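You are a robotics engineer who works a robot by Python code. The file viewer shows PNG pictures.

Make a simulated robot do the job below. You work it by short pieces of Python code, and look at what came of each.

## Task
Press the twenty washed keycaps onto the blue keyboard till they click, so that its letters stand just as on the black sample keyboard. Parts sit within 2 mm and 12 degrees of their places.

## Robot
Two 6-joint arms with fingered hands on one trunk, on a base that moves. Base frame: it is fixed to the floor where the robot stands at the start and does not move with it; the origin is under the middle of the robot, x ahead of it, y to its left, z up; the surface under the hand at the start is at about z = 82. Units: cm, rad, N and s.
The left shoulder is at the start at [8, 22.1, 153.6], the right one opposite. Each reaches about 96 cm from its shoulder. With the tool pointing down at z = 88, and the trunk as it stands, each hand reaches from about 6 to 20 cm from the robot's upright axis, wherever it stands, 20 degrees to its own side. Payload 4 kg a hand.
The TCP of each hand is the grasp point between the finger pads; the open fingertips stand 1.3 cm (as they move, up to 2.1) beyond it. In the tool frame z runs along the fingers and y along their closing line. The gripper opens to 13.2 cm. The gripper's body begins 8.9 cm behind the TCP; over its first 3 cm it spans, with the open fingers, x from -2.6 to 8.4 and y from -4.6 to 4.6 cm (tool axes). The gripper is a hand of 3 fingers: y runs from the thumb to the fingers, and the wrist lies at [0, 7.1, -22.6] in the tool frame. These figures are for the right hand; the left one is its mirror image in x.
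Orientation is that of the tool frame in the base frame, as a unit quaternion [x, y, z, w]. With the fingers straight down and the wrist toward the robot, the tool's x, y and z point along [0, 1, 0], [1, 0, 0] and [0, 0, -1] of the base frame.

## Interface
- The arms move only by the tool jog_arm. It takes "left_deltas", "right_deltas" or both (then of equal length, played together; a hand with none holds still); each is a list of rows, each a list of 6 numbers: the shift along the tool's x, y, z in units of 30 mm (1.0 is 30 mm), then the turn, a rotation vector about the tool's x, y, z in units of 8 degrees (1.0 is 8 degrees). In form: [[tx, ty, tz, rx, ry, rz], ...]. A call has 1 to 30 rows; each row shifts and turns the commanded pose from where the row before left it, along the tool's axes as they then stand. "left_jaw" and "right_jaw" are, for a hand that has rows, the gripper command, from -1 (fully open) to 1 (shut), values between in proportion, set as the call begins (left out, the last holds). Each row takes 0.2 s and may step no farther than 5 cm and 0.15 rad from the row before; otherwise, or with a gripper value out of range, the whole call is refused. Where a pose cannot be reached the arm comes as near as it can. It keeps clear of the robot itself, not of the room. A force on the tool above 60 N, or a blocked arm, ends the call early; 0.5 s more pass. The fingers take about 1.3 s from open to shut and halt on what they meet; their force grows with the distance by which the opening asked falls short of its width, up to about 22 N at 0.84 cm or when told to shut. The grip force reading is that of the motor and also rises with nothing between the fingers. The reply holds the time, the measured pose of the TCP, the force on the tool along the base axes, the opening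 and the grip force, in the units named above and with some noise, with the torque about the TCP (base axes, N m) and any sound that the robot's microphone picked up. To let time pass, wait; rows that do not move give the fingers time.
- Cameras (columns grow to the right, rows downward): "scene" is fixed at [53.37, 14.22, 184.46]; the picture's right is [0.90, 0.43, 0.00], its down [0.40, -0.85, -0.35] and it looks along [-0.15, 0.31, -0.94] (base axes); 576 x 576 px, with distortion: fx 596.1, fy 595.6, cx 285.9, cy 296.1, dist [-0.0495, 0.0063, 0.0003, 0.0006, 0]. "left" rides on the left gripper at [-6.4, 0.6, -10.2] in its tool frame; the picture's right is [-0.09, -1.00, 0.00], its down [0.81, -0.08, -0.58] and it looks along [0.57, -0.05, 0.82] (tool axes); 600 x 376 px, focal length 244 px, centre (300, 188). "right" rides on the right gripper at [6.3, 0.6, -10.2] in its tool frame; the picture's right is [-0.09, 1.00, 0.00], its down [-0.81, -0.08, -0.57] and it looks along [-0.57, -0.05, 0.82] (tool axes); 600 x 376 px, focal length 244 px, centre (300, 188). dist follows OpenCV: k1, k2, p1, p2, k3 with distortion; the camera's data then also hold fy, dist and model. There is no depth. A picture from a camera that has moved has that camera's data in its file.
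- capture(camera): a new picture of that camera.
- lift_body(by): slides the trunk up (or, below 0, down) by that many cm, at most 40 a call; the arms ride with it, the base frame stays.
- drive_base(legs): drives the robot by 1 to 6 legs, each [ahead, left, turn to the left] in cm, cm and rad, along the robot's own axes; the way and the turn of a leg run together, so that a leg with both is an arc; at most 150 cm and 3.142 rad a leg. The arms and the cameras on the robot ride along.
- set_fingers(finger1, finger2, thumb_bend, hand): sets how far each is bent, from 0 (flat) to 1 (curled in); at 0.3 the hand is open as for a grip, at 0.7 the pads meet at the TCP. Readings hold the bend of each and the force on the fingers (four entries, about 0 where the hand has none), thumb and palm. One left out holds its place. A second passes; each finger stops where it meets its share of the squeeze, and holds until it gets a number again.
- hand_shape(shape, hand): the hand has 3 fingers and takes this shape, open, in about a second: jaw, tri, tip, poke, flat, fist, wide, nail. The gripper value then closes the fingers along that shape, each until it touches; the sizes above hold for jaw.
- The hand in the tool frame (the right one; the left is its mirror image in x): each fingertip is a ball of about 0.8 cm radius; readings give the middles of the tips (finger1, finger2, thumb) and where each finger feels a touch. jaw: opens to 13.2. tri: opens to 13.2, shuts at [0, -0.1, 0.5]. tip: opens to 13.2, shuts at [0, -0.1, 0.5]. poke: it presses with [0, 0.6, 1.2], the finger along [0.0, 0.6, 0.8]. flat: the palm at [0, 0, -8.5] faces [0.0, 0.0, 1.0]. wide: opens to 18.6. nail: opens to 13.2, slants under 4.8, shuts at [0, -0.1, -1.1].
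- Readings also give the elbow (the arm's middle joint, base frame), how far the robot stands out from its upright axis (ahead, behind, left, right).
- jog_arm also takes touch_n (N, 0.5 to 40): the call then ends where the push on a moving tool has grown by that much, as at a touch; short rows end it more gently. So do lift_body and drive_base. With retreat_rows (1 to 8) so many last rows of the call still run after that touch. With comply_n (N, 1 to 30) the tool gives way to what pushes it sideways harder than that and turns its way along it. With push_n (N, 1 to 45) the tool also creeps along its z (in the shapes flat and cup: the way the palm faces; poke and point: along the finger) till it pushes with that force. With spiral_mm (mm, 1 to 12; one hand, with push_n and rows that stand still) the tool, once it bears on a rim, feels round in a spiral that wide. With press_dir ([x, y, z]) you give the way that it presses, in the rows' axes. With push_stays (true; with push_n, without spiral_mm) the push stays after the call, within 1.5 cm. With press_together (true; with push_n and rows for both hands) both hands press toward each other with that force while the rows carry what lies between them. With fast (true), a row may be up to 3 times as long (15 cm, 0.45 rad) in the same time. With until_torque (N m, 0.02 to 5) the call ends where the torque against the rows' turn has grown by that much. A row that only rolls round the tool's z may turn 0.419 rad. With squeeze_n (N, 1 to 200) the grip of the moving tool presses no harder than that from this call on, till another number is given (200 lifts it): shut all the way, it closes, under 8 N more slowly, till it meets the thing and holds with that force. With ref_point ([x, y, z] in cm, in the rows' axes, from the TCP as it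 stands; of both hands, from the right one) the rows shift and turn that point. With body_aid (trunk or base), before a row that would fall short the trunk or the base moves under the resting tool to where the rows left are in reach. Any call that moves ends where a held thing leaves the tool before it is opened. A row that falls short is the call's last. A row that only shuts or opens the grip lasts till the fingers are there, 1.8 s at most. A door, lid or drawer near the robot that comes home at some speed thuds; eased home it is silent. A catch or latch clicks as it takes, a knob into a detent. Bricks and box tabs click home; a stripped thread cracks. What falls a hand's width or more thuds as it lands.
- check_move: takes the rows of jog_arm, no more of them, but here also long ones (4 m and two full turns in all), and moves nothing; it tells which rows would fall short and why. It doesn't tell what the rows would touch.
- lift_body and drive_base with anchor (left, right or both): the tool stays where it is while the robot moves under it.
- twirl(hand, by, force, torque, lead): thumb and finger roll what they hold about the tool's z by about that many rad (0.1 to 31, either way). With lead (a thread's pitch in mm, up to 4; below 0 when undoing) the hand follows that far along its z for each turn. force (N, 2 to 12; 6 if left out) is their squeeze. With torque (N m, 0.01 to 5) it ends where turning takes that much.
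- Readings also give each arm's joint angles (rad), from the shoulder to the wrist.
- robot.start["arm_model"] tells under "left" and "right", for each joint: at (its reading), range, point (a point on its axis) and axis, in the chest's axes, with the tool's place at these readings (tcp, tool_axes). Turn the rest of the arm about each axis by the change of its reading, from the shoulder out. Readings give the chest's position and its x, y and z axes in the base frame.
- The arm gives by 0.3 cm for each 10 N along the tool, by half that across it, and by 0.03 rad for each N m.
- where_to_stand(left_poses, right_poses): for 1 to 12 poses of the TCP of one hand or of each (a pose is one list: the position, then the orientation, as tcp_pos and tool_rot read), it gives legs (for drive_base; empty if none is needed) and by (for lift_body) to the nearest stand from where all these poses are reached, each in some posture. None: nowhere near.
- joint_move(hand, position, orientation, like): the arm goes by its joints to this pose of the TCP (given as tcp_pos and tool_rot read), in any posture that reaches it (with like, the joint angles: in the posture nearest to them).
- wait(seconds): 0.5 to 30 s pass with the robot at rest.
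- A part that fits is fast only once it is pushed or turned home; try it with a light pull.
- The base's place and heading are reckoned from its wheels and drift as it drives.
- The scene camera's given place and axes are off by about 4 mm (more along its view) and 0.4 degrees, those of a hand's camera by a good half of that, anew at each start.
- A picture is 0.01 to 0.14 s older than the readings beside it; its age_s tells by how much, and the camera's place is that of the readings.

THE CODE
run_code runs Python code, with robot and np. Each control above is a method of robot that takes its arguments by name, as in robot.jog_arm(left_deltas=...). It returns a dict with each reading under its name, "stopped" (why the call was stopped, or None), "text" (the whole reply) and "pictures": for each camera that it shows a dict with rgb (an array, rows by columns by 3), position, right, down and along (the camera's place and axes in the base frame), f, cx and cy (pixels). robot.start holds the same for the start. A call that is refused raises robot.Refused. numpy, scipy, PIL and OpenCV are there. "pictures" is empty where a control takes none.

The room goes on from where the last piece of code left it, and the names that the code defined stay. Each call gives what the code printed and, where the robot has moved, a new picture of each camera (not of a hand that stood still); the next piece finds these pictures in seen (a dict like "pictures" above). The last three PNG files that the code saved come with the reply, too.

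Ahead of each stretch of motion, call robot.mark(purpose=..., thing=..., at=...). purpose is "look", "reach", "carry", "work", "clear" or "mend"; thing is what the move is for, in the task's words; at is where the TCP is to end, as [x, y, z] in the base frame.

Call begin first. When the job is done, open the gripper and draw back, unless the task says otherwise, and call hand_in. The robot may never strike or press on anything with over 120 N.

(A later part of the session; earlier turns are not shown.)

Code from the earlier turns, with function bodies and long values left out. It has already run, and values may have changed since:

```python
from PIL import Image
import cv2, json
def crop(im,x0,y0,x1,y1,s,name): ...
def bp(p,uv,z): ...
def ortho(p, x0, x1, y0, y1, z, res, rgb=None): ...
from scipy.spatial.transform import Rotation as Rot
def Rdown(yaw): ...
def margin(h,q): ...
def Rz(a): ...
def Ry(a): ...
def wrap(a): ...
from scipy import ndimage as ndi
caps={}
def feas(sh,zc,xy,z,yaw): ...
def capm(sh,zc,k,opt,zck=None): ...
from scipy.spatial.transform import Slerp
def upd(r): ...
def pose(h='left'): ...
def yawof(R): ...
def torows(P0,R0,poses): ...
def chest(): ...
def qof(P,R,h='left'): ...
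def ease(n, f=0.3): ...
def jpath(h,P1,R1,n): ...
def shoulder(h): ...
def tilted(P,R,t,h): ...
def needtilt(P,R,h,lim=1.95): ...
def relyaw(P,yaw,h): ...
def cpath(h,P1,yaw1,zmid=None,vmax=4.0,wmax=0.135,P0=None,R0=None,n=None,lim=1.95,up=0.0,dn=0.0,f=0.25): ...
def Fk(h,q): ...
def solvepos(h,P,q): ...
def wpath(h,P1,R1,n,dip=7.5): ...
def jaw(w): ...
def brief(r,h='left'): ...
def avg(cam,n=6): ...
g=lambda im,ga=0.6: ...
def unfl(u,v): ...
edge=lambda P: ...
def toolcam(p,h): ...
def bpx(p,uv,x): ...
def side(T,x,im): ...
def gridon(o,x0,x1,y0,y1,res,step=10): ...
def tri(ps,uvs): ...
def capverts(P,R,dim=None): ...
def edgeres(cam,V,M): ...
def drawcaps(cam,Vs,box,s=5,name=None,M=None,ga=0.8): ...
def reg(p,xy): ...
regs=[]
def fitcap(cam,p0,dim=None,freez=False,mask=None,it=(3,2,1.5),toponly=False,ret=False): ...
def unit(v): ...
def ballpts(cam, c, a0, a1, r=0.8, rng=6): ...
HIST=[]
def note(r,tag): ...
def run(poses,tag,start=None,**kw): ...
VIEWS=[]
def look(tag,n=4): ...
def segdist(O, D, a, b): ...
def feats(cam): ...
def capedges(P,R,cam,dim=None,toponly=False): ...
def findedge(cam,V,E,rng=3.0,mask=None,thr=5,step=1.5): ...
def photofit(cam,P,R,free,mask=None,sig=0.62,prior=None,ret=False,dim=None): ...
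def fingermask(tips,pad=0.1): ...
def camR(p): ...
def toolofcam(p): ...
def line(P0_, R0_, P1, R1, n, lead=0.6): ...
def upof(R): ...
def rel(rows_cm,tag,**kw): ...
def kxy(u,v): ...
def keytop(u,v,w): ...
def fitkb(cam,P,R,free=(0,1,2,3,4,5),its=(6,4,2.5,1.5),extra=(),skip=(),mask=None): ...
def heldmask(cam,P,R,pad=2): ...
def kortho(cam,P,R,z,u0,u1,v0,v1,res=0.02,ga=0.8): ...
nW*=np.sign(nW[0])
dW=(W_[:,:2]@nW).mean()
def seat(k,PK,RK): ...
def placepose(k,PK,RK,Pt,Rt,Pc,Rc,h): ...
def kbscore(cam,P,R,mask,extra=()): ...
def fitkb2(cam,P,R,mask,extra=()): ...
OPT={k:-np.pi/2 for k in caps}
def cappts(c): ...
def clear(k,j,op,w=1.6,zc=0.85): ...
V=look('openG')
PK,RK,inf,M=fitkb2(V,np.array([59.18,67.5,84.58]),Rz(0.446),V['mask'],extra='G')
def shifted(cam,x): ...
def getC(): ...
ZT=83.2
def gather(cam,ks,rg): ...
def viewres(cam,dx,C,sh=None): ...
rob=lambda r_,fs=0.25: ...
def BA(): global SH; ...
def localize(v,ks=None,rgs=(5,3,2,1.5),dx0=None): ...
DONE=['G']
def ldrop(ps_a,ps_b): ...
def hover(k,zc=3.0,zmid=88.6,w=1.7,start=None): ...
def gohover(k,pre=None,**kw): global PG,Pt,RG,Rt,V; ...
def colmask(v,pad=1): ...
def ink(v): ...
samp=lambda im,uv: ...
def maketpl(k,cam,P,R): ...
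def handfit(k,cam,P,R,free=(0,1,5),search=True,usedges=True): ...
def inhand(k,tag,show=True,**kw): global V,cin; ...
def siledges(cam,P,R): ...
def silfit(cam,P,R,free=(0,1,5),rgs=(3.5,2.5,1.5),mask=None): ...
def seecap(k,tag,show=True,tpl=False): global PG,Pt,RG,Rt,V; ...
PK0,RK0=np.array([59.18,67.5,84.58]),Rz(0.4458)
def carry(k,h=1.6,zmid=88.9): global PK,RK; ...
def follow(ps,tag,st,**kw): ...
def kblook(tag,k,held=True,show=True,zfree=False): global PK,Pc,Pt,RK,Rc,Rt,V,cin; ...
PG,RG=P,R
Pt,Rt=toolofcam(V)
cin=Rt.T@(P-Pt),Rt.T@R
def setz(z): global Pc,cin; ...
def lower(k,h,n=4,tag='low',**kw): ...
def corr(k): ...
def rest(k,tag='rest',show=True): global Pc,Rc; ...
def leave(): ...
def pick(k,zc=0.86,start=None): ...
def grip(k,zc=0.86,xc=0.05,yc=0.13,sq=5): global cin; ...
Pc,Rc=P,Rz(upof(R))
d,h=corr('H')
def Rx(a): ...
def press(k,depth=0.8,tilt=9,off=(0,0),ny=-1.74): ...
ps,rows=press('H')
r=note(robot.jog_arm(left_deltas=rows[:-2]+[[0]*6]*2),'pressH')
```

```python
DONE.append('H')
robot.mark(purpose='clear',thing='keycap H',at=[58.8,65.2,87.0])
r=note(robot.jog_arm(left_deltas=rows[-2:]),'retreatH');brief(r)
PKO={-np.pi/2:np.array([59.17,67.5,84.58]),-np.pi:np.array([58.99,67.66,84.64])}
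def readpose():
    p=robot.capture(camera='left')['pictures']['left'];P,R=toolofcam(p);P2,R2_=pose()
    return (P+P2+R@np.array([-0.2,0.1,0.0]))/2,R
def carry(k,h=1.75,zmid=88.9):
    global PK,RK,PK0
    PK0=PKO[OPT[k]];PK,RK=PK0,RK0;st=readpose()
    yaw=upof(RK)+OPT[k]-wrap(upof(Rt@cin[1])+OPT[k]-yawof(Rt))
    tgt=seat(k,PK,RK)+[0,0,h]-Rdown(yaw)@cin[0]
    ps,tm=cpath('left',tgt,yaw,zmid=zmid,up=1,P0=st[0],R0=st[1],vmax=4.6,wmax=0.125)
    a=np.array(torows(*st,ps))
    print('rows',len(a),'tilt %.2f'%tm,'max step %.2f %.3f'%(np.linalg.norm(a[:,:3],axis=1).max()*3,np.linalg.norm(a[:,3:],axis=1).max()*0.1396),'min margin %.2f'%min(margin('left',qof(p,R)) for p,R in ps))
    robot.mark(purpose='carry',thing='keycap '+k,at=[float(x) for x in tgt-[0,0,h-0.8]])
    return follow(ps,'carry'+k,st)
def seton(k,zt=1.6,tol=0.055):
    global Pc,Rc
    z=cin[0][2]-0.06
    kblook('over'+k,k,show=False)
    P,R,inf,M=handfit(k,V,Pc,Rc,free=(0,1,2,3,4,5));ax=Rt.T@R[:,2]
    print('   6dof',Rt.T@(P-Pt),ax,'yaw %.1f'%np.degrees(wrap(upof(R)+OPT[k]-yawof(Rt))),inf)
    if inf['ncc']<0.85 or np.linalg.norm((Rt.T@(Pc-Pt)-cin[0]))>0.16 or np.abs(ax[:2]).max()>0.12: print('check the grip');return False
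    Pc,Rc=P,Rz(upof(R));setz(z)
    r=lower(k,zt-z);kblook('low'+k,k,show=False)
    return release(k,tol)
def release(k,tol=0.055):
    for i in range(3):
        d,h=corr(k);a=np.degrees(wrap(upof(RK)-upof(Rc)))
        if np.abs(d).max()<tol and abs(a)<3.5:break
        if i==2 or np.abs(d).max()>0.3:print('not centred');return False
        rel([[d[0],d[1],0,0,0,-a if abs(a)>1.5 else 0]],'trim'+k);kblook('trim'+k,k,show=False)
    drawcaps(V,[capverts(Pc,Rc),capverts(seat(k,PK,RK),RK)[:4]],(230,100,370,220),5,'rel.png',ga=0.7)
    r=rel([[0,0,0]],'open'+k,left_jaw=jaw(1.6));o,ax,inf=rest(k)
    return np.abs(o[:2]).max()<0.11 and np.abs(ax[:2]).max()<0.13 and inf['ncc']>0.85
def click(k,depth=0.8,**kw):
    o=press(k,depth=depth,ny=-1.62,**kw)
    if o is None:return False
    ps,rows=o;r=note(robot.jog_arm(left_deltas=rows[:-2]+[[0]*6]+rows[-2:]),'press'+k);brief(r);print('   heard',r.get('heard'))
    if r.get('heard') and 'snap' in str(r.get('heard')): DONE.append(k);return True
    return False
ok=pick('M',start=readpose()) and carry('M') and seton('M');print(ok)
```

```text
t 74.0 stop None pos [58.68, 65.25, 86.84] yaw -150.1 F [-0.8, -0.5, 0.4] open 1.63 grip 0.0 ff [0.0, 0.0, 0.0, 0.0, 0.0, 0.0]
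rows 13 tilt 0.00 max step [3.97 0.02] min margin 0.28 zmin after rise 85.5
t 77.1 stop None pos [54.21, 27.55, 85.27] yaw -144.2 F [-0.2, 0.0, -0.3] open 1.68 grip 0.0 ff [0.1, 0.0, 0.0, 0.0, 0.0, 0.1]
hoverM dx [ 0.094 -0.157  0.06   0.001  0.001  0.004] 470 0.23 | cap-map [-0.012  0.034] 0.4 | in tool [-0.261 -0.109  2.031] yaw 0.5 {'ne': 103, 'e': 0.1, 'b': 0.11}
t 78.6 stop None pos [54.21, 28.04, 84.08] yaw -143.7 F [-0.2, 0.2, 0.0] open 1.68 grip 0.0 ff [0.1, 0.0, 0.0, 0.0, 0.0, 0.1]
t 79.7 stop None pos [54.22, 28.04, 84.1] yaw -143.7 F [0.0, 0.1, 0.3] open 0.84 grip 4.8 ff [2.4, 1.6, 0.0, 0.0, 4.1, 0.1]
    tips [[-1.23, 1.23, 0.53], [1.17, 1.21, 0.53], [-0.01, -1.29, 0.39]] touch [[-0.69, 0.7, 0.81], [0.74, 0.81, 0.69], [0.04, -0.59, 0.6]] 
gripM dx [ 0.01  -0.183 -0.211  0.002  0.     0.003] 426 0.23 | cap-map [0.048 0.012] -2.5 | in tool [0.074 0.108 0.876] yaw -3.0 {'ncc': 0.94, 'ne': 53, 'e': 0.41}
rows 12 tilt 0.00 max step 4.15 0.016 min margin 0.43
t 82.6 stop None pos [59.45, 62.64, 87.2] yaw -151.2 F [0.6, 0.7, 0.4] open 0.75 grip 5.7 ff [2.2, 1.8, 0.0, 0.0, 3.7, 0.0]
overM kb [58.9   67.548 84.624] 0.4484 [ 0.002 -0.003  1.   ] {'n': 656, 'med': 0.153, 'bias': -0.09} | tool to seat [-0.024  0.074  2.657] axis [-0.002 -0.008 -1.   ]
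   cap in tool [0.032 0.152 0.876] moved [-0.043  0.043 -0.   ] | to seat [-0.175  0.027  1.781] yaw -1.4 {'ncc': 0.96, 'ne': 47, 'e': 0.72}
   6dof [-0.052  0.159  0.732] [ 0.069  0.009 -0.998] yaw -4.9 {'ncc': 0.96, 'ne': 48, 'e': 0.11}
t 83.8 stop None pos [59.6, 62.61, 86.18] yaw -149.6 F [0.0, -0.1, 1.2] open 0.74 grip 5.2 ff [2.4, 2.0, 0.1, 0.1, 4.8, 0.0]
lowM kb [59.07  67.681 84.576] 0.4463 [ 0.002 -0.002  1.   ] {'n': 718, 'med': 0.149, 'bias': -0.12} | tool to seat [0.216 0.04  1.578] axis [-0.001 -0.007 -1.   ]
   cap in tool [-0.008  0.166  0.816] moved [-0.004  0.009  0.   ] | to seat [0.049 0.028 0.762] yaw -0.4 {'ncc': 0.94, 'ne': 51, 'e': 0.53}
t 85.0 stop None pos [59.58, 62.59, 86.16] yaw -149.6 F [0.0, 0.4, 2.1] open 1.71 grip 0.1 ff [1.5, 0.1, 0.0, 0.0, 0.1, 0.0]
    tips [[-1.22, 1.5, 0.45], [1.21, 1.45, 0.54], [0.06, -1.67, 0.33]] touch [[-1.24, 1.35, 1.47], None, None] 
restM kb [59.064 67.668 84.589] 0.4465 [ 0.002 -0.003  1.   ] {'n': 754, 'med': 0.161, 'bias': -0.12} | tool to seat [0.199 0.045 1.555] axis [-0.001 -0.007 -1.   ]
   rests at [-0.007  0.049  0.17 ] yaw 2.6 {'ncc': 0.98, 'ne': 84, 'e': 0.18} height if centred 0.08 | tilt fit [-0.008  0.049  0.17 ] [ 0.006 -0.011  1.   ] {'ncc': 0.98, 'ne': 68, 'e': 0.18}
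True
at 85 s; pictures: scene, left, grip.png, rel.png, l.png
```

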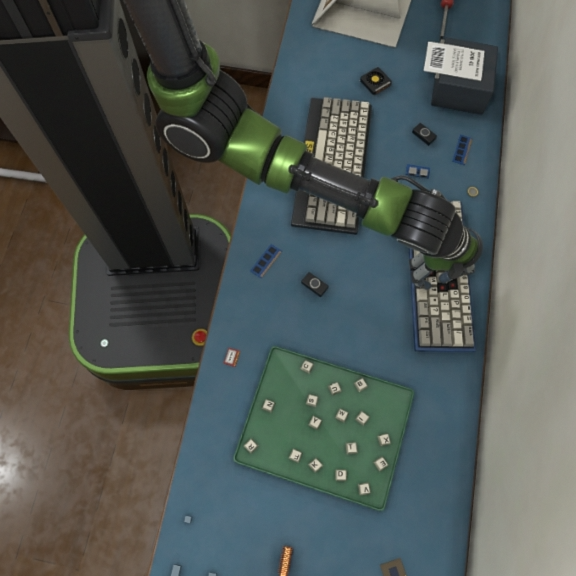

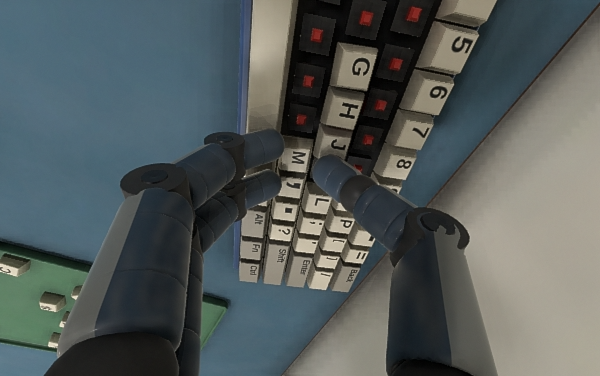

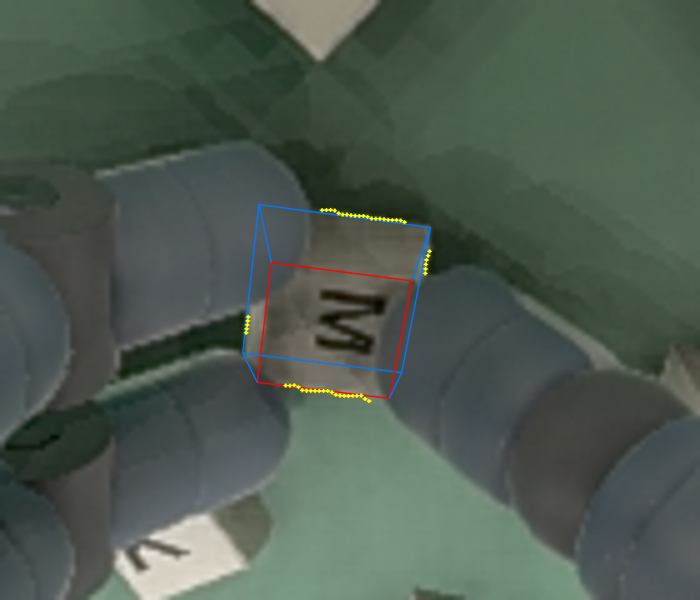

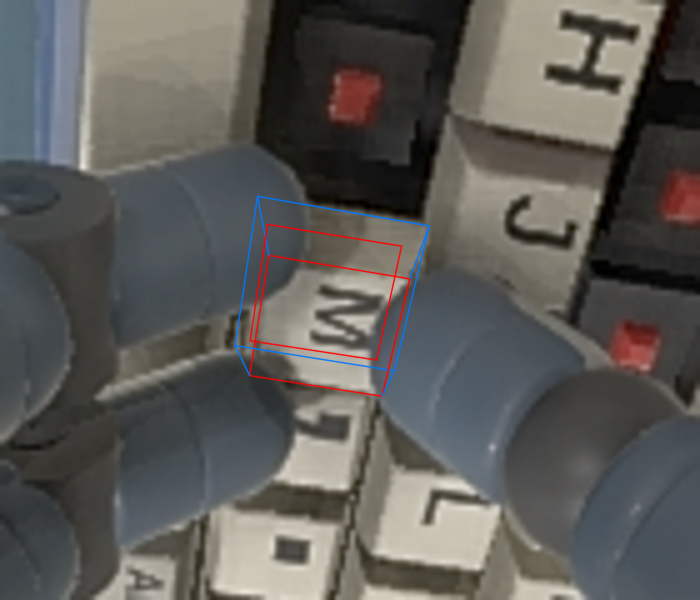

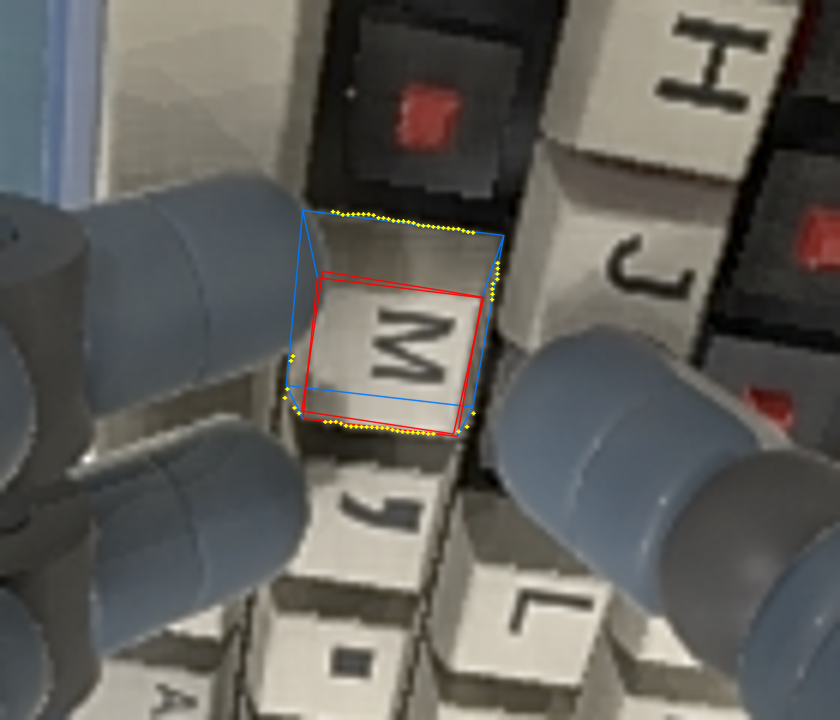

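```python
ok=click('M') and pick('K',start=readpose()) and carry('K') and seton('K',zt=1.65);print(ok,DONE)
```

```text
t 88.8 stop None pos [58.32, 61.8, 86.81] yaw -149.6 F [0.5, 0.2, -0.1] open 1.56 grip 0.0 ff [0.0, 0.1, 0.0, 0.1, 0.1, 0.0]
   heard snap
rows 37 tilt 0.32 max step [1.269 0.116] min margin 0.06 zmin after rise 85.5
Traceback (most recent call last):
  File "code63", line 2, in <module>
    ok=click('M') and pick('K',start=readpose()) and carry('K') and seton('K',zt=1.65);print(ok,DONE)
                      ~~~~^^^^^^^^^^^^^^^^^^^^^^
  File "code57", line 7, in pick
    if not gohover(k,zc=2.3,start=start or leave()): return False
           ~~~~~~~^^^^^^^^^^^^^^^^^^^^^^^^^^^^^^^^^
  File "code45", line 5, in gohover
    ck=robot.check_move(left_deltas=rows)['text']
       ~~~~~~~~~~~~~~~~^^^^^^^^^^^^^^^^^^
Refused: the rows must be a list of 1 to 30 entries
at 89 s; pictures: scene, left
```

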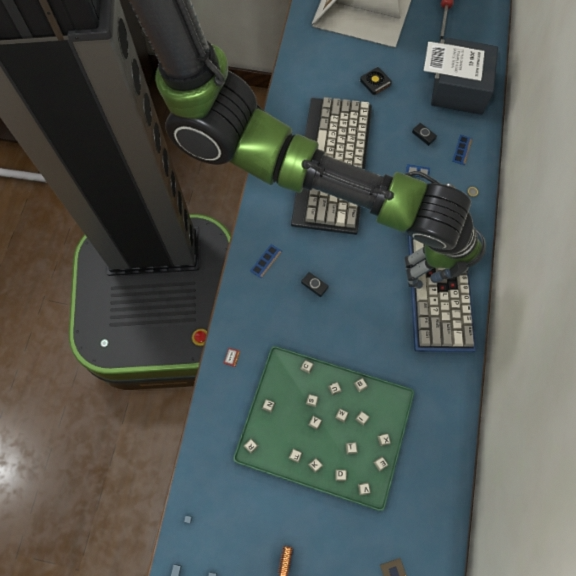

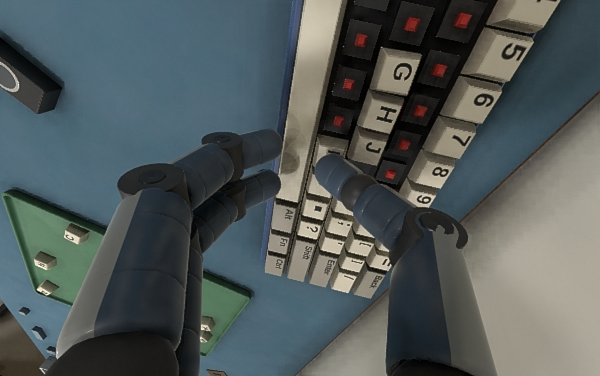

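```python
BODY=[((0,7.07,-22.55),5.2),((0,3.5,-18),4.6),((0,0,-12),5),((-7.3,0.6,-10.5),1.9),((1.2,4.6,-4.8),1.4),((-1.2,4.6,-4.8),1.4),((0,-5.0,-4.7),1.4)]
def wallclear(ps): return min(dW-0.2-(p+R@np.array(b))[:2]@nW-r_ for p,R in ps for b,r_ in BODY)
_cp=cpath
def plan(tgt,yaw,st,zmid):
    """flowing path that bows away from the wall if it has to"""
    for bow in (0,2,4,6,8):
        ps,tm=cpath2(tgt,yaw,st,zmid,bow)
        if wallclear(ps[3:-3])>min(2.0,wallclear(ps[:1]+ps[-1:])-0.1):break
    a=np.array(torows(*st,ps))
    print('rows',len(a),'bow',bow,'tilt %.2f'%tm,'step %.2f %.3f'%(np.linalg.norm(a[:,:3],axis=1).max()*3,np.linalg.norm(a[:,3:],axis=1).max()*0.1396),'margin %.2f'%min(margin('left',qof(p,R)) for p,R in ps),'wall %.1f'%wallclear(ps))
    return ps
def cpath2(P1,yaw1,st,zmid,bow,vmax=4.7,wmax=0.143,lim=1.95,h='left'):
    P0_,R0_=st;P1=np.array(P1,float);y0=yawof(R0_)
    sh=shoulder(h);al=lambda P:np.arctan2(P[1]-sh[1],P[0]-sh[0])
    dy=(relyaw(P1,yaw1,h)+al(P1))-(relyaw(P0_,y0,h)+al(P0_))
    e0=Rot.from_matrix(R0_@Rdown(y0).T).as_rotvec()
    M=161;u=np.linspace(0,1,M);sm=lambda x:(lambda x:x*x*(3-2*x))(np.clip(x,0,1))
    s=sm((u-0.1)/0.9);Ps=P0_+(P1-P0_)*s[:,None]
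    Ps[:,:2]-=nW*bow*np.sin(np.pi*s)[:,None]
    Ps[:,2]=zmid+(P0_[2]-zmid)*(1-np.clip(u/0.28,0,1))**2+(P1[2]-zmid)*(1-np.clip((1-u)/0.28,0,1))**2
    Rs=[Rot.from_rotvec(e0*(1-min(1,2.5*x))).as_matrix()@Rdown(y0+dy*x) for x in s]
    t=np.array([needtilt(Ps[i],Rs[i],h,lim) for i in range(0,M,4)]);assert not np.isnan(t).any(),t
    t=np.interp(u,u[::4],t)
    if t.max()>0: t=ndi.uniform_filter1d(ndi.maximum_filter1d(t,15),15)*sm(s/0.06)*sm((1-s)/0.06)
    RR=Rot.from_matrix(np.array([tilted(Ps[i],Rs[i],t[i],h) for i in range(M)]))
    dl=np.linalg.norm(np.diff(Ps,axis=0),axis=1);da=(RR[:-1].inv()*RR[1:]).magnitude()
    zl=np.clip(np.minimum(np.linalg.norm(Ps[1:]-P0_,axis=1),np.linalg.norm(Ps[1:]-P1,axis=1))/5,0,1)
    cost=((dl/(vmax*(0.4+0.6*zl)))**6+(da/wmax)**6)**(1/6)+1e-6;cc=np.r_[0,np.cumsum(cost)]
    n=int(np.ceil(cc[-1]+1.7));k=np.arange(n)+0.5;v=np.minimum(1,np.minimum(k,n-k)/1.8+0.05);e=np.cumsum(v)/v.sum()
    ui=np.clip(np.interp(e*cc[-1],cc,u),0,1);sl=Slerp(u,RR)
    return [(np.array([np.interp(x,u,Ps[:,j]) for j in range(3)]),sl(x).as_matrix()) for x in ui],t.max()
TOFF=np.array([0.0,0.17,0.1])
def gohover(k,zc=2.3,start=None,w=1.7):
    c=caps[k];yaw=c['up']+OPT[k];tgt=np.array([c['x'],c['y'],ZT+zc])+TOFF-Rdown(yaw)@[0.05,0.13,0]
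    st=start or readpose();ps=plan(tgt,yaw,st,88.6)
    robot.mark(purpose='reach',thing='keycap '+k,at=[float(x) for x in tgt-[0,0,1.45]])
    return follow(ps,'hover'+k,st,left_jaw=jaw(w)) and seecap(k,'hover'+k)
def carry(k,h=1.75,zmid=88.9):
    global PK,RK,PK0
    PK0=PKO[OPT[k]];PK,RK=PK0,RK0;st=readpose()
    yaw=upof(RK)+OPT[k]-wrap(upof(Rt@cin[1])+OPT[k]-yawof(Rt))
    tgt=seat(k,PK,RK)+[0,0,h]-Rdown(yaw)@cin[0];ps=plan(tgt,yaw,st,zmid)
    robot.mark(purpose='carry',thing='keycap '+k,at=[float(x) for x in tgt-[0,0,h-0.8]])
    return follow(ps,'carry'+k,st)
def fetch(k,**kw): return pick(k,start=readpose(),**kw) and carry(k) and seton(k,zt=1.65)
ok=fetch('N');print(ok)
```

```text
rows 12 bow 0 tilt 0.00 step 4.21 0.071 margin 0.38 wall 5.6
t 92.5 stop None pos [43.21, 29.65, 85.5] yaw -175.5 F [0.8, 0.6, -0.5] open 1.62 grip 0.0 ff [0.0, 0.0, 0.0, 0.0, 0.0, 0.0]
hoverN dx [-0.075 -0.264  0.018 -0.001 -0.001 -0.001] 496 0.21 | cap-map [-0.06  0.03] 1.3 | in tool [-0.049  0.116  2.253] yaw 1.0 {'ne': 78, 'e': 0.13, 'b': -0.0}
t 93.9 stop None pos [43.25, 29.62, 84.13] yaw -174.6 F [-0.3, 0.7, -0.2] open 1.62 grip 0.0 ff [0.0, 0.1, 0.0, 0.0, 0.1, 0.0]
t 94.9 stop None pos [43.17, 29.8, 84.12] yaw -174.6 F [0.4, -0.3, 0.5] open 0.8 grip 4.6 ff [1.7, 2.0, 0.0, 0.1, 3.8, 0.0]
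    tips [[-1.19, 1.2, 0.49], [1.22, 1.18, 0.51], [0.0, -1.14, 0.36]] touch [[-0.7, 0.81, 0.78], [0.74, 0.81, 0.84], [0.03, -0.53, 0.71]] 
gripN dx [-0.088 -0.3   -0.016  0.001  0.     0.001] 493 0.22 | cap-map [-0.09   0.078] 1.6 | in tool [0.025 0.2   0.945] yaw 0.4 {'ncc': 0.96, 'ne': 56, 'e': 0.27}
False
at 95 s; pictures: scene, left, hove.png, grip.png
```

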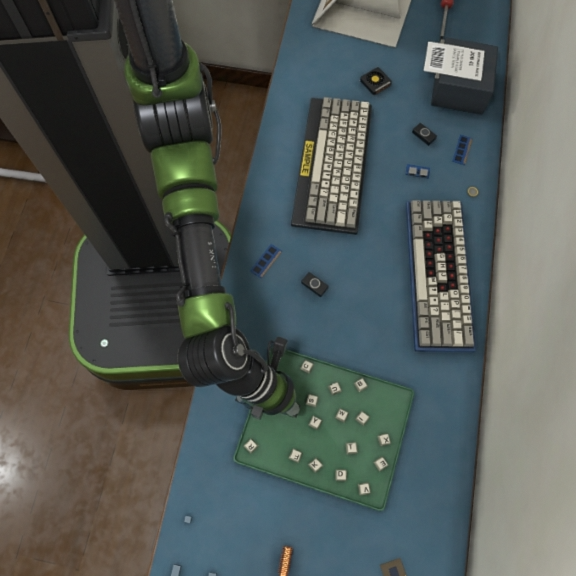

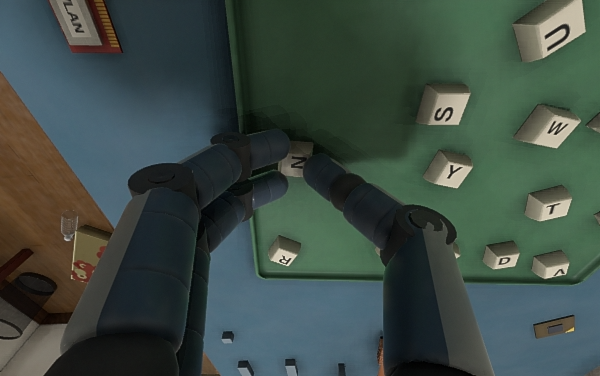

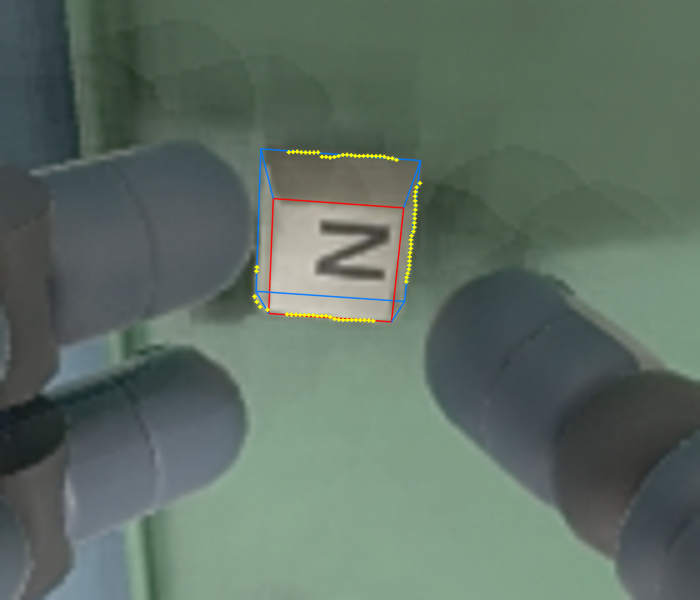

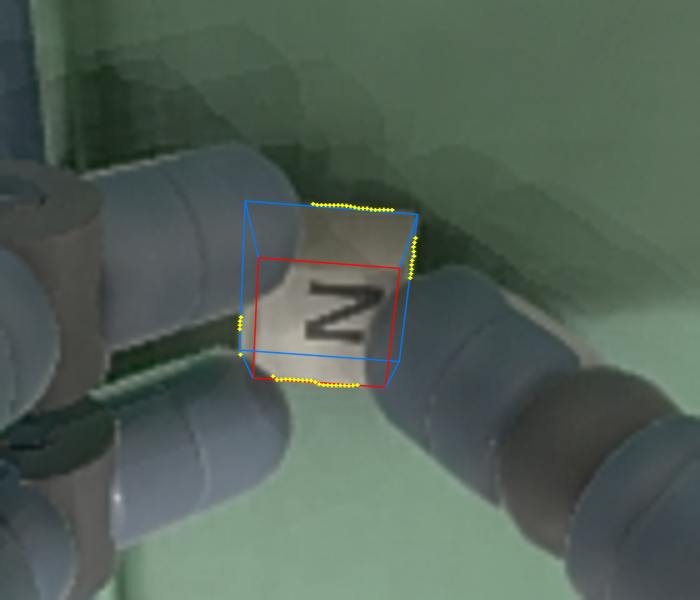

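```python
def lifttest(k):
    global cin,Pt,Rt
    robot.mark(purpose='carry',thing='keycap '+k,at=[float(x) for x in seat(k,PKO[OPT[k]],RK0)+[0,0,1.65]])
    r=rel([[0,0,-0.3],[0,0,-0.5],[0,0,-0.3]],'lift'+k)
    if r['stopped']:return False
    c,inf=inhand(k,'lift'+k);Pt,Rt=toolofcam(V);ok=np.linalg.norm(c[0]-cin[0])<0.11 and r['left_opening']>0.68;cin=c
    return ok
ok=lifttest('N') and carry('N') and seton('N',zt=1.65);print(ok)
```

```text
t 96.1 stop None pos [43.19, 29.73, 85.17] yaw -174.6 F [0.1, -1.5, 0.6] open 0.59 grip 5.0 ff [1.7, 2.6, 0.1, 0.0, 3.7, 0.1]
    tips [[-1.19, 1.2, 0.49], [1.22, 1.18, 0.51], [0.0, -1.14, 0.36]] touch [[-0.69, 0.75, 0.78], [0.71, 0.86, 0.98], [0.01, -0.49, 0.77]] 
in hand [-0.011  0.195  0.945] moved [-0.036 -0.006 -0.   ] yaw 0.4 {'ncc': 0.97, 'ne': 52, 'e': 0.19}
False
at 96 s; pictures: scene, left, l.png
```

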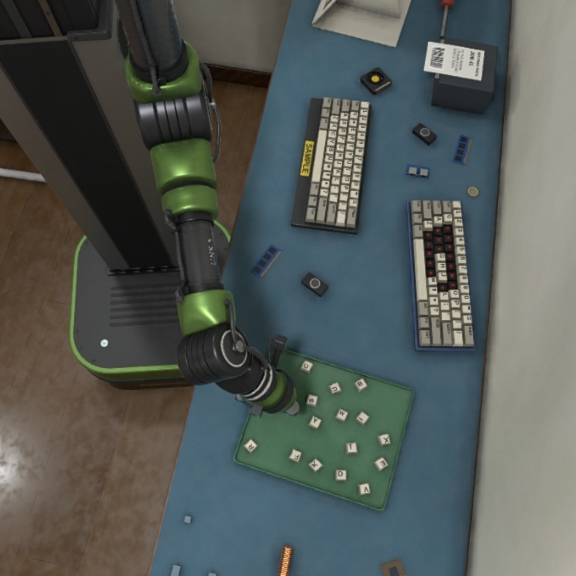

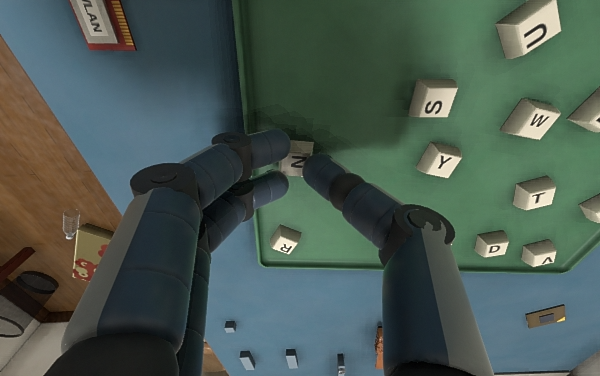

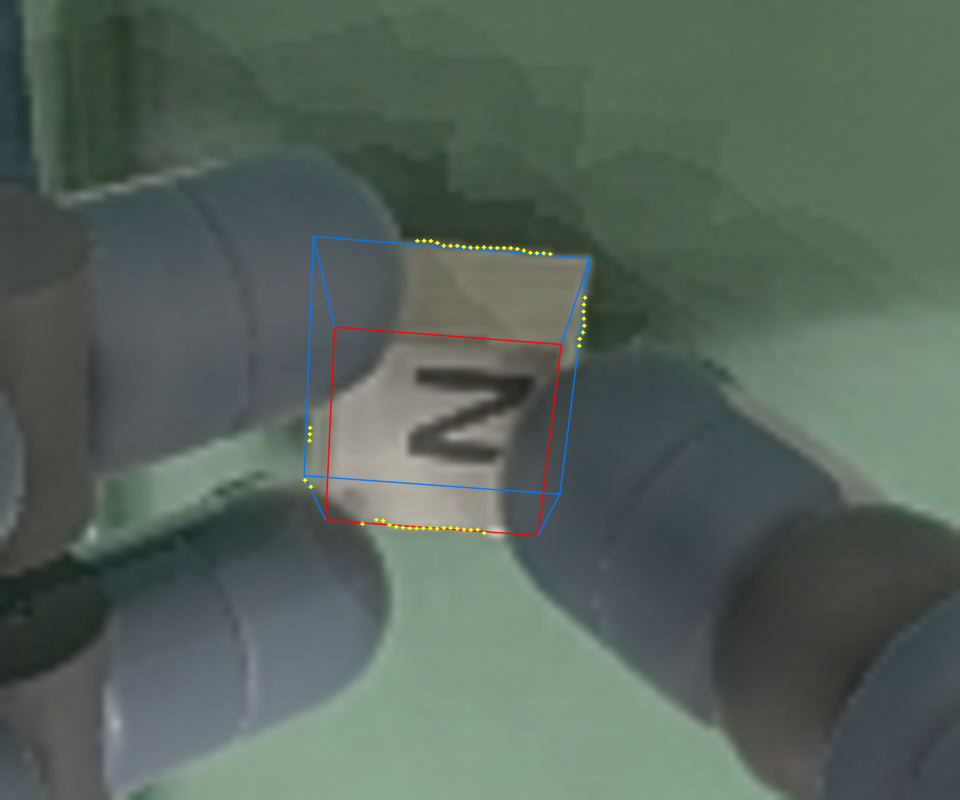

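```python
r=upd(robot.wait(seconds=1.5));brief(r);print(r['left_fingertips'],r.get('left_touch'))
c,inf=inhand('N','waitN');Pt,Rt=toolofcam(V)
```

```text
t 97.6 stop None pos [43.18, 29.69, 85.17] yaw -174.6 F [0.8, 0.9, -0.3] open 0.59 grip 5.8 ff [1.7, 2.5, 0.1, 0.0, 3.8, 0.0]
[[-1.19, 1.2, 0.49], [1.22, 1.18, 0.51], [0.0, -1.14, 0.36]] [[-0.68, 0.82, 0.82], [0.73, 0.94, 1.06], [0.01, -0.42, 0.75]]
in hand [-0.01   0.196  0.945] moved [ 0.     0.001 -0.   ] yaw 0.4 {'ncc': 0.97, 'ne': 52, 'e': 0.19}
at 98 s; pictures: scene, l.png
```

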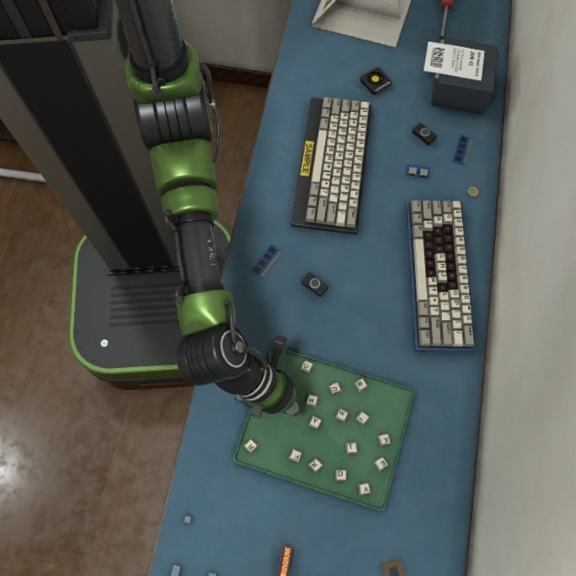

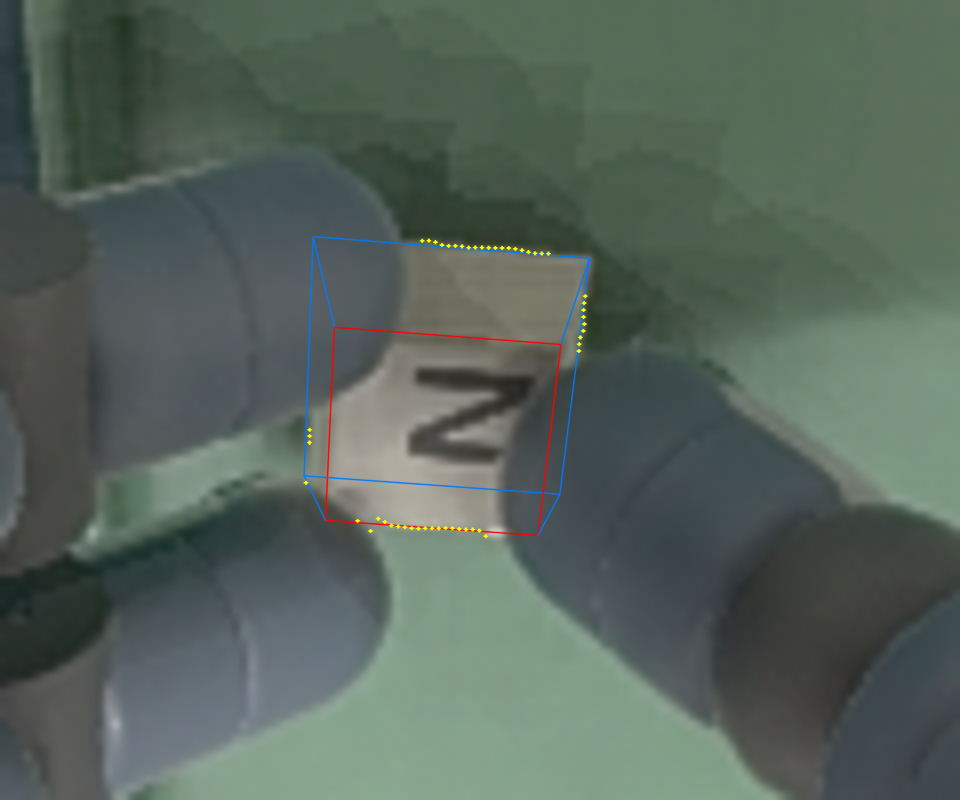

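```python
cin=(c[0]+np.array([0.014,0,0.025]),c[1])
ok=carry('N') and seton('N',zt=1.65);print(ok)
```

```text
rows 12 bow 0 tilt 0.00 step 4.48 0.041 margin 0.28 wall 4.9
t 99.0 stop stopped in row 5 (left hand): the held thing left the tool; the commanded pose is now the measured one pos [45.41, 34.69, 89.06] yaw -172.0 F [0.4, 1.0, -0.1] open 0.0 grip 4.7 ff [0.0, 0.1, 0.0, 0.1, 0.0, 0.0]
    ['stopped in row 5 (left hand): the held thing left the tool; the commanded pose is now the measured one']
False
at 99 s; pictures: scene, left
```

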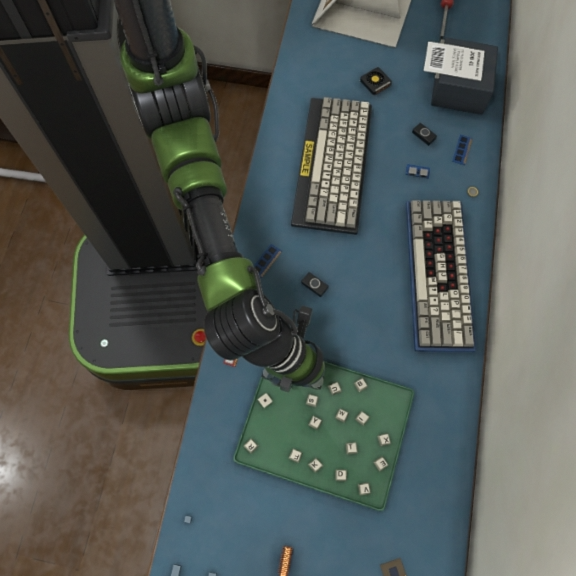

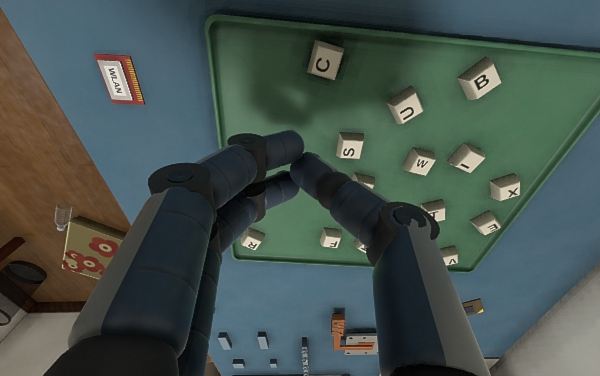

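```python
S4=avg('scene',10);crop(S4['rgb'],235,370,325,460,10,'s.png')
print(r['text'][-300:] if False else HIST[-1]['r']['text'][-400:])
xy=bp(S4,[(265,400)],82.9)[0];print(xy,reg(regs[1],xy[:2]))
```

```text
urn about the tool's z of: [0.698, -1.396]
trunk travel left (down, up): [-78.9, 5.1]
robot x, y, heading: [-7.33, 52.08, -1.043]
stands out: [45.7, 29.0, 42.1, 36.6]
chest position: [-7.46, 51.99, 153.61]
chest axes: [[0.5051, -0.8631, -0.0008], [0.8631, 0.5051, -0.0001], [0.0005, -0.0007, 1.0]]
stopped in row 5 (left hand): the held thing left the tool; the commanded pose is now the measured one
[42.168 29.477 82.9  ] [41.967 29.97 ]
at 99 s; pictures: s.png
```

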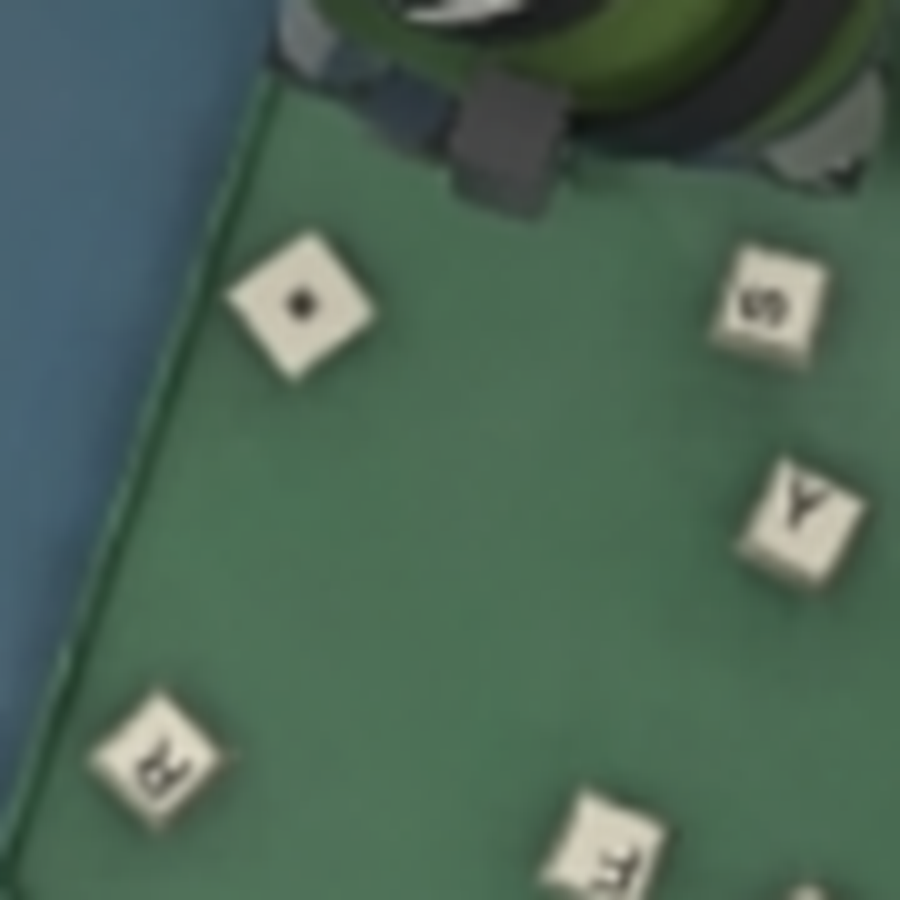

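```python
GONE=['N']
_loc=localize
def localize(v,ks=None,**kw): return _loc(v,ks or [k for k in caps if k not in DONE and k not in GONE],**kw)
def grip(k,zc=0.79,xc=0.04,yc=0.13,sq=5):
    global cin
    R1=Rdown(upof(RG)+OPT[k]);P1=PG-R1@np.array([xc,yc,zc+0.02])
    robot.mark(purpose='reach',thing='keycap '+k,at=[float(x) for x in P1])
    r=run(line(Pt,Rt,P1,R1,4),'down'+k,start=(Pt,Rt))
    seecap(k,'down'+k,tpl=True,show=False);o=Rt.T@(PG-Pt)-[xc,yc,zc]
    if max(r['left_finger forces'])>0.6:
        print('touching',r.get('left_touch'),r['left_finger forces'])
        if o[2]>0.03 or max(r['left_finger forces'])>4:return False
        o[2]=-0.1
    if np.abs(o).max()>0.25:return False
    o[np.abs(o)<0.035]=0
    r=rel([list(o)],'grip'+k,left_jaw=1.0,squeeze_n=sq)
    seecap(k,'grip'+k,tpl=True);cin=Rt.T@(PG-Pt),Rt.T@RG
    return r['left_opening']>0.72 and cin[0][2]<0.875
def pick(k,start=None,**kw):
    if not gohover(k,start=start): return False
    return np.abs((Rt.T@(PG-Pt))[:2]).max()<0.7 and grip(k,**kw)
ok=fetch('Y');print(ok)
```

```text
rows 12 bow 0 tilt 0.00 step 1.76 0.129 margin 0.19 wall 25.2
t 102.1 stop None pos [49.11, 28.75, 85.52] yaw -100.2 F [-0.8, -0.5, -0.2] open 1.53 grip 0.1 ff [0.0, 0.0, 0.1, 0.0, 0.0, 0.0]
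Traceback (most recent call last):
  File "code50", line 11, in silfit
    s=least_squares(lambda x:np.r_[rob(edgeres(cam,capverts(*mk(x[:-1])),M)+x[-1],0.4),x[:-1]*0.3,x[-1]*4],np.zeros(len(free)+1));P,R=mk(s.x[:-1])
  File "code50", line 11, in <lambda>
    s=least_squares(lambda x:np.r_[rob(edgeres(cam,capverts(*mk(x[:-1])),M)+x[-1],0.4),x[:-1]*0.3,x[-1]*4],np.zeros(len(free)+1));P,R=mk(s.x[:-1])
                                       ~~~~~~~^^^^^^^^^^^^^^^^^^^^^^^^^^^^^
  File "code22", line 46, in edgeres
    X=np.array([V[i]*(1-t)+V[j]*t for i,j,t,*_ in M]);uv=proj(cam,X)
                                                         ~~~~^^^^^^^
  File "code2", line 17, in proj
    X=np.atleast_2d(np.array(X,float))-p['position']
      ~~~~~~~~~~~~~~~~~~~~~~~~~~~~~~~~^~~~~~~~~~~~~~
ValueError: operands could not be broadcast together with shapes (1,0) (3,)
at 102 s; pictures: scene, left
```

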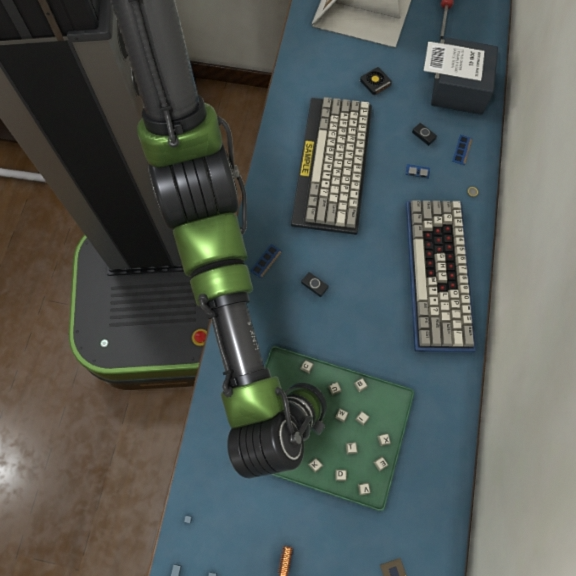

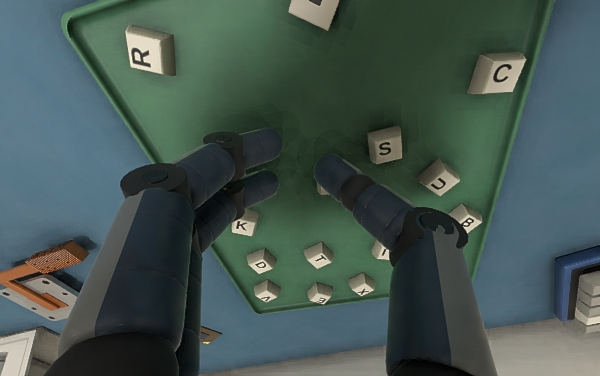

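```python
tags=[v['tag'] for v in VIEWS];print(tags)
sel=[v for v in VIEWS if v['tag'] in('liftJ','hoverH','gripH','hoverM')][-4:]
T=[]
for v in sel:
    o=ortho(v,40,60,18,40,83.1,0.04);o=gridon(o,40,60,18,40,0.04,5);cv2.putText(o,v['tag'],(200,480),0,0.8,(255,0,0),2)
    cv2.circle(o,(int((40-caps['Y']['y'])/0.04),int((60-caps['Y']['x'])/0.04)),25,(255,0,0),1);T.append(o)
Image.fromarray(np.vstack([np.hstack(T[:2]),np.hstack(T[2:])])).save('l.png')
xy=bp(S4,[(235+80.2-0.5,370+51.8-0.5)],83.0)[0];print(reg(regs[1],xy[:2]),caps['Y'])
```

```text
['hoverG', 'downG', 'gripG', 'overG', 'lowG', 'touchG', 'pressG1', 'pressG2', 'pressG3', 'pullG', 'openG', 'hoverJ', 'gripJ', 'liftJ', 'hoverJ2', 'gripJ', 'liftJ', 'overJ', 'lowJ', 'perchJ', 'pressJ', 'pressJ', 'restJ', 'hoverH', 'gripH', 'overH', 'lowH', 'perchH', 'trimH', 'trimH', 'restH', 'pressH', 'hoverM', 'gripM', 'overM', 'lowM', 'restM', 'hoverN', 'gripN', 'liftN', 'waitN', 'hoverY']
[51.13  30.497] {'x': np.float64(49.16301002025025), 'y': np.float64(28.68630606726909), 'up': np.float64(1.3973074465268018)}
at 102 s; pictures: l.png
```

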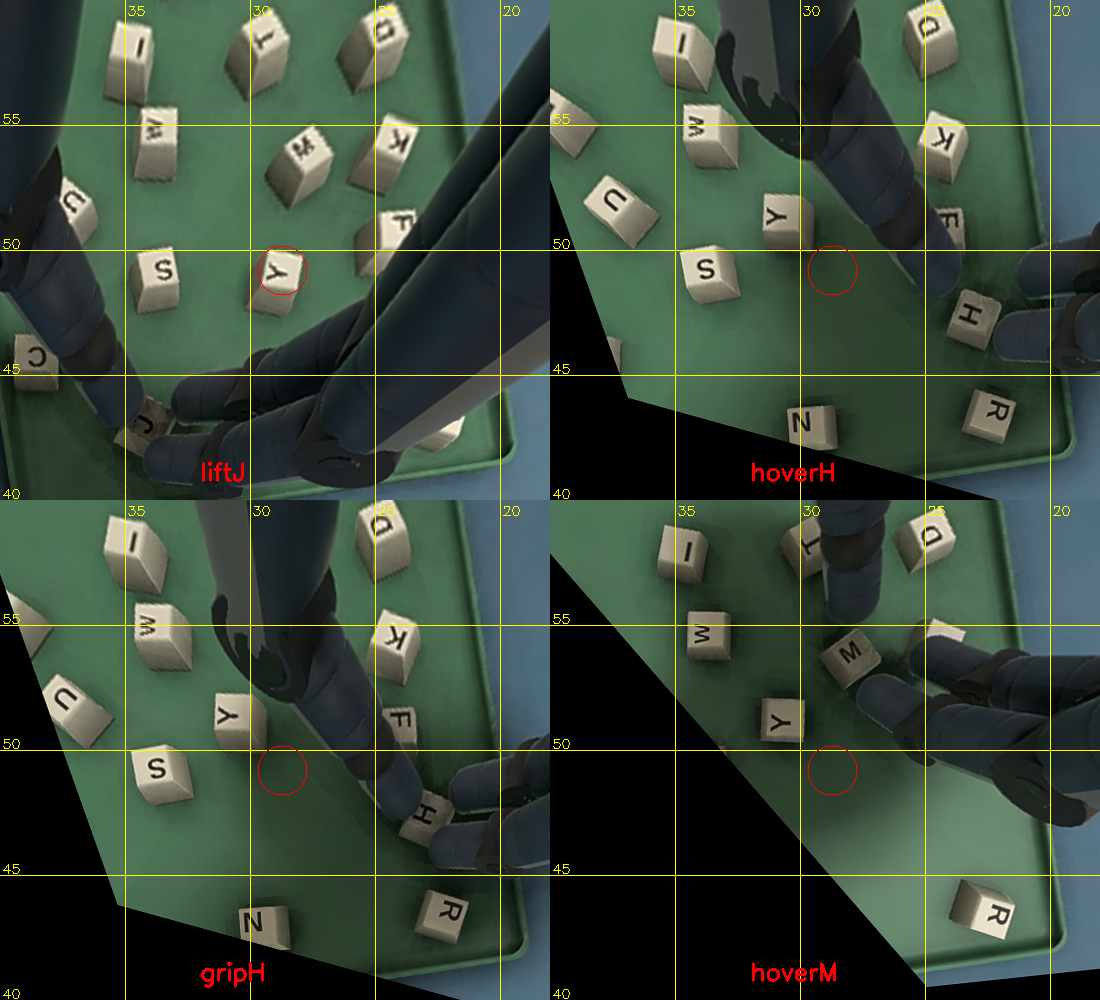

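```python
v=[v for v in VIEWS if v['tag']=='hoverM'][0];c2=shifted(v,v['dx'])
P,R,inf,M=silfit(c2,np.array([51.2,30.7,ZT]),Rz(np.radians(88)),rgs=(5,3.5,2.5,1.5));print(P,np.degrees(upof(R)),inf)
caps['Y'].update(x=P[0],y=P[1],up=upof(R))
def sceneblobs(S_):
    o=ortho(S_,38,68,17,43,83.0,0.04,S_['rgb']).astype(float);m=(o[...,0]>130)&(o[...,0]>o[...,2]+5)
    lab,n=ndi.label(ndi.binary_closing(m,iterations=3));out=[]
    for l in range(1,n+1):
        mm=ndi.binary_fill_holes(lab==l)
        if not 900<mm.sum()<2600:continue
        vv,uu=np.nonzero(mm);zc=(-(vv-vv.mean()))+1j*(-(uu-uu.mean()))
        xy=reg(regs[1],[68-vv.mean()*0.04,43-uu.mean()*0.04]);out.append((xy[0],xy[1],np.angle(-(zc**4).sum())/4+regs[1][2]))
    return np.array(out)
def traycheck():
    B=sceneblobs(avg('scene',3));ks=[k for k in caps if k not in DONE and k not in GONE]
    D=np.array([B[np.argmin(np.hypot(B[:,0]-caps[k]['x'],B[:,1]-caps[k]['y']))]-[caps[k]['x'],caps[k]['y'],caps[k]['up']] for k in ks])
    D[:,2]=np.degrees(wrap(4*D[:,2])/4);bad=[(k,d) for k,d in zip(ks,D) if np.hypot(d[0]+0.15,d[1]+0.1)>0.4 or abs(d[2])>9]
    print('tray',len(B),'blobs; off:',bad);return [k for k,d in bad]
B=sceneblobs(S4)
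for k,c in caps.items():
    if k not in DONE: print(k,B[np.argmin(np.hypot(B[:,0]-c['x'],B[:,1]-c['y']))][:2]-[c['x'],c['y']],end='; ')
V['mask']=fingermask(V['tips'],0.15);c2,n,e=localize(V);Pt,Rt=toolofcam(c2);print('\n',V['dx'],n,e,Pt)
c=caps['Y'];R1=Rdown(c['up']+OPT['Y']);P1=np.array([c['x'],c['y'],ZT+2.3])-R1@[0.04,0.13,0]
print({j:round(clear('Y',j,OPT['Y']),2) for j in 'SWFUK'})
robot.mark(purpose='reach',thing='keycap Y',at=[float(x) for x in P1-[0,0,1.5]])
r=run(line(Pt,Rt,P1,R1,4,lead=1),'hoverY',start=(Pt,Rt));seecap('Y','hoverY')
```

```text
[51.384 30.459 83.2  ] 87.95736671952042 {'ne': 135, 'e': 0.07, 'b': 0.22}
X [-0.211 -0.035]; E [-0.192 -0.04 ]; V [-0.166  0.032]; I [-0.208 -0.025]; T [-0.126 -0.051]; D [-0.168 -0.058]; B [-0.188 -0.098]; W [-0.189 -0.044]; K [-0.201 -0.053]; U [-0.143 -0.048]; F [-0.183 -0.07 ]; S [-0.162 -0.031]; Y [-0.195 -0.02 ]; C [-2.54   0.696]; N [-1.053  0.447]; R [-0.182 -0.034]; 
 [-0.142 -0.032  0.003  0.     0.    -0.001] 520 0.21 [48.907 28.596 85.541]
{'S': np.float64(0.58), 'W': np.float64(1.78), 'F': np.float64(2.48), 'U': np.float64(2.14), 'K': np.float64(2.55)}
t 103.3 stop None pos [51.69, 30.71, 85.42] yaw -92.1 F [0.0, 0.0, 0.4] open 1.53 grip 0.0 ff [0.0, 0.1, 0.0, 0.0, 0.1, 0.1]
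hoverY dx [-0.171 -0.132 -0.095  0.003 -0.002  0.002] 485 0.2 | cap-map [-0.033  0.019] 0.0 | in tool [-0.063  0.057  2.232] yaw -0.1 {'ne': 83, 'e': 0.09, 'b': 0.1}
at 103 s; pictures: scene, left, hove.png
```

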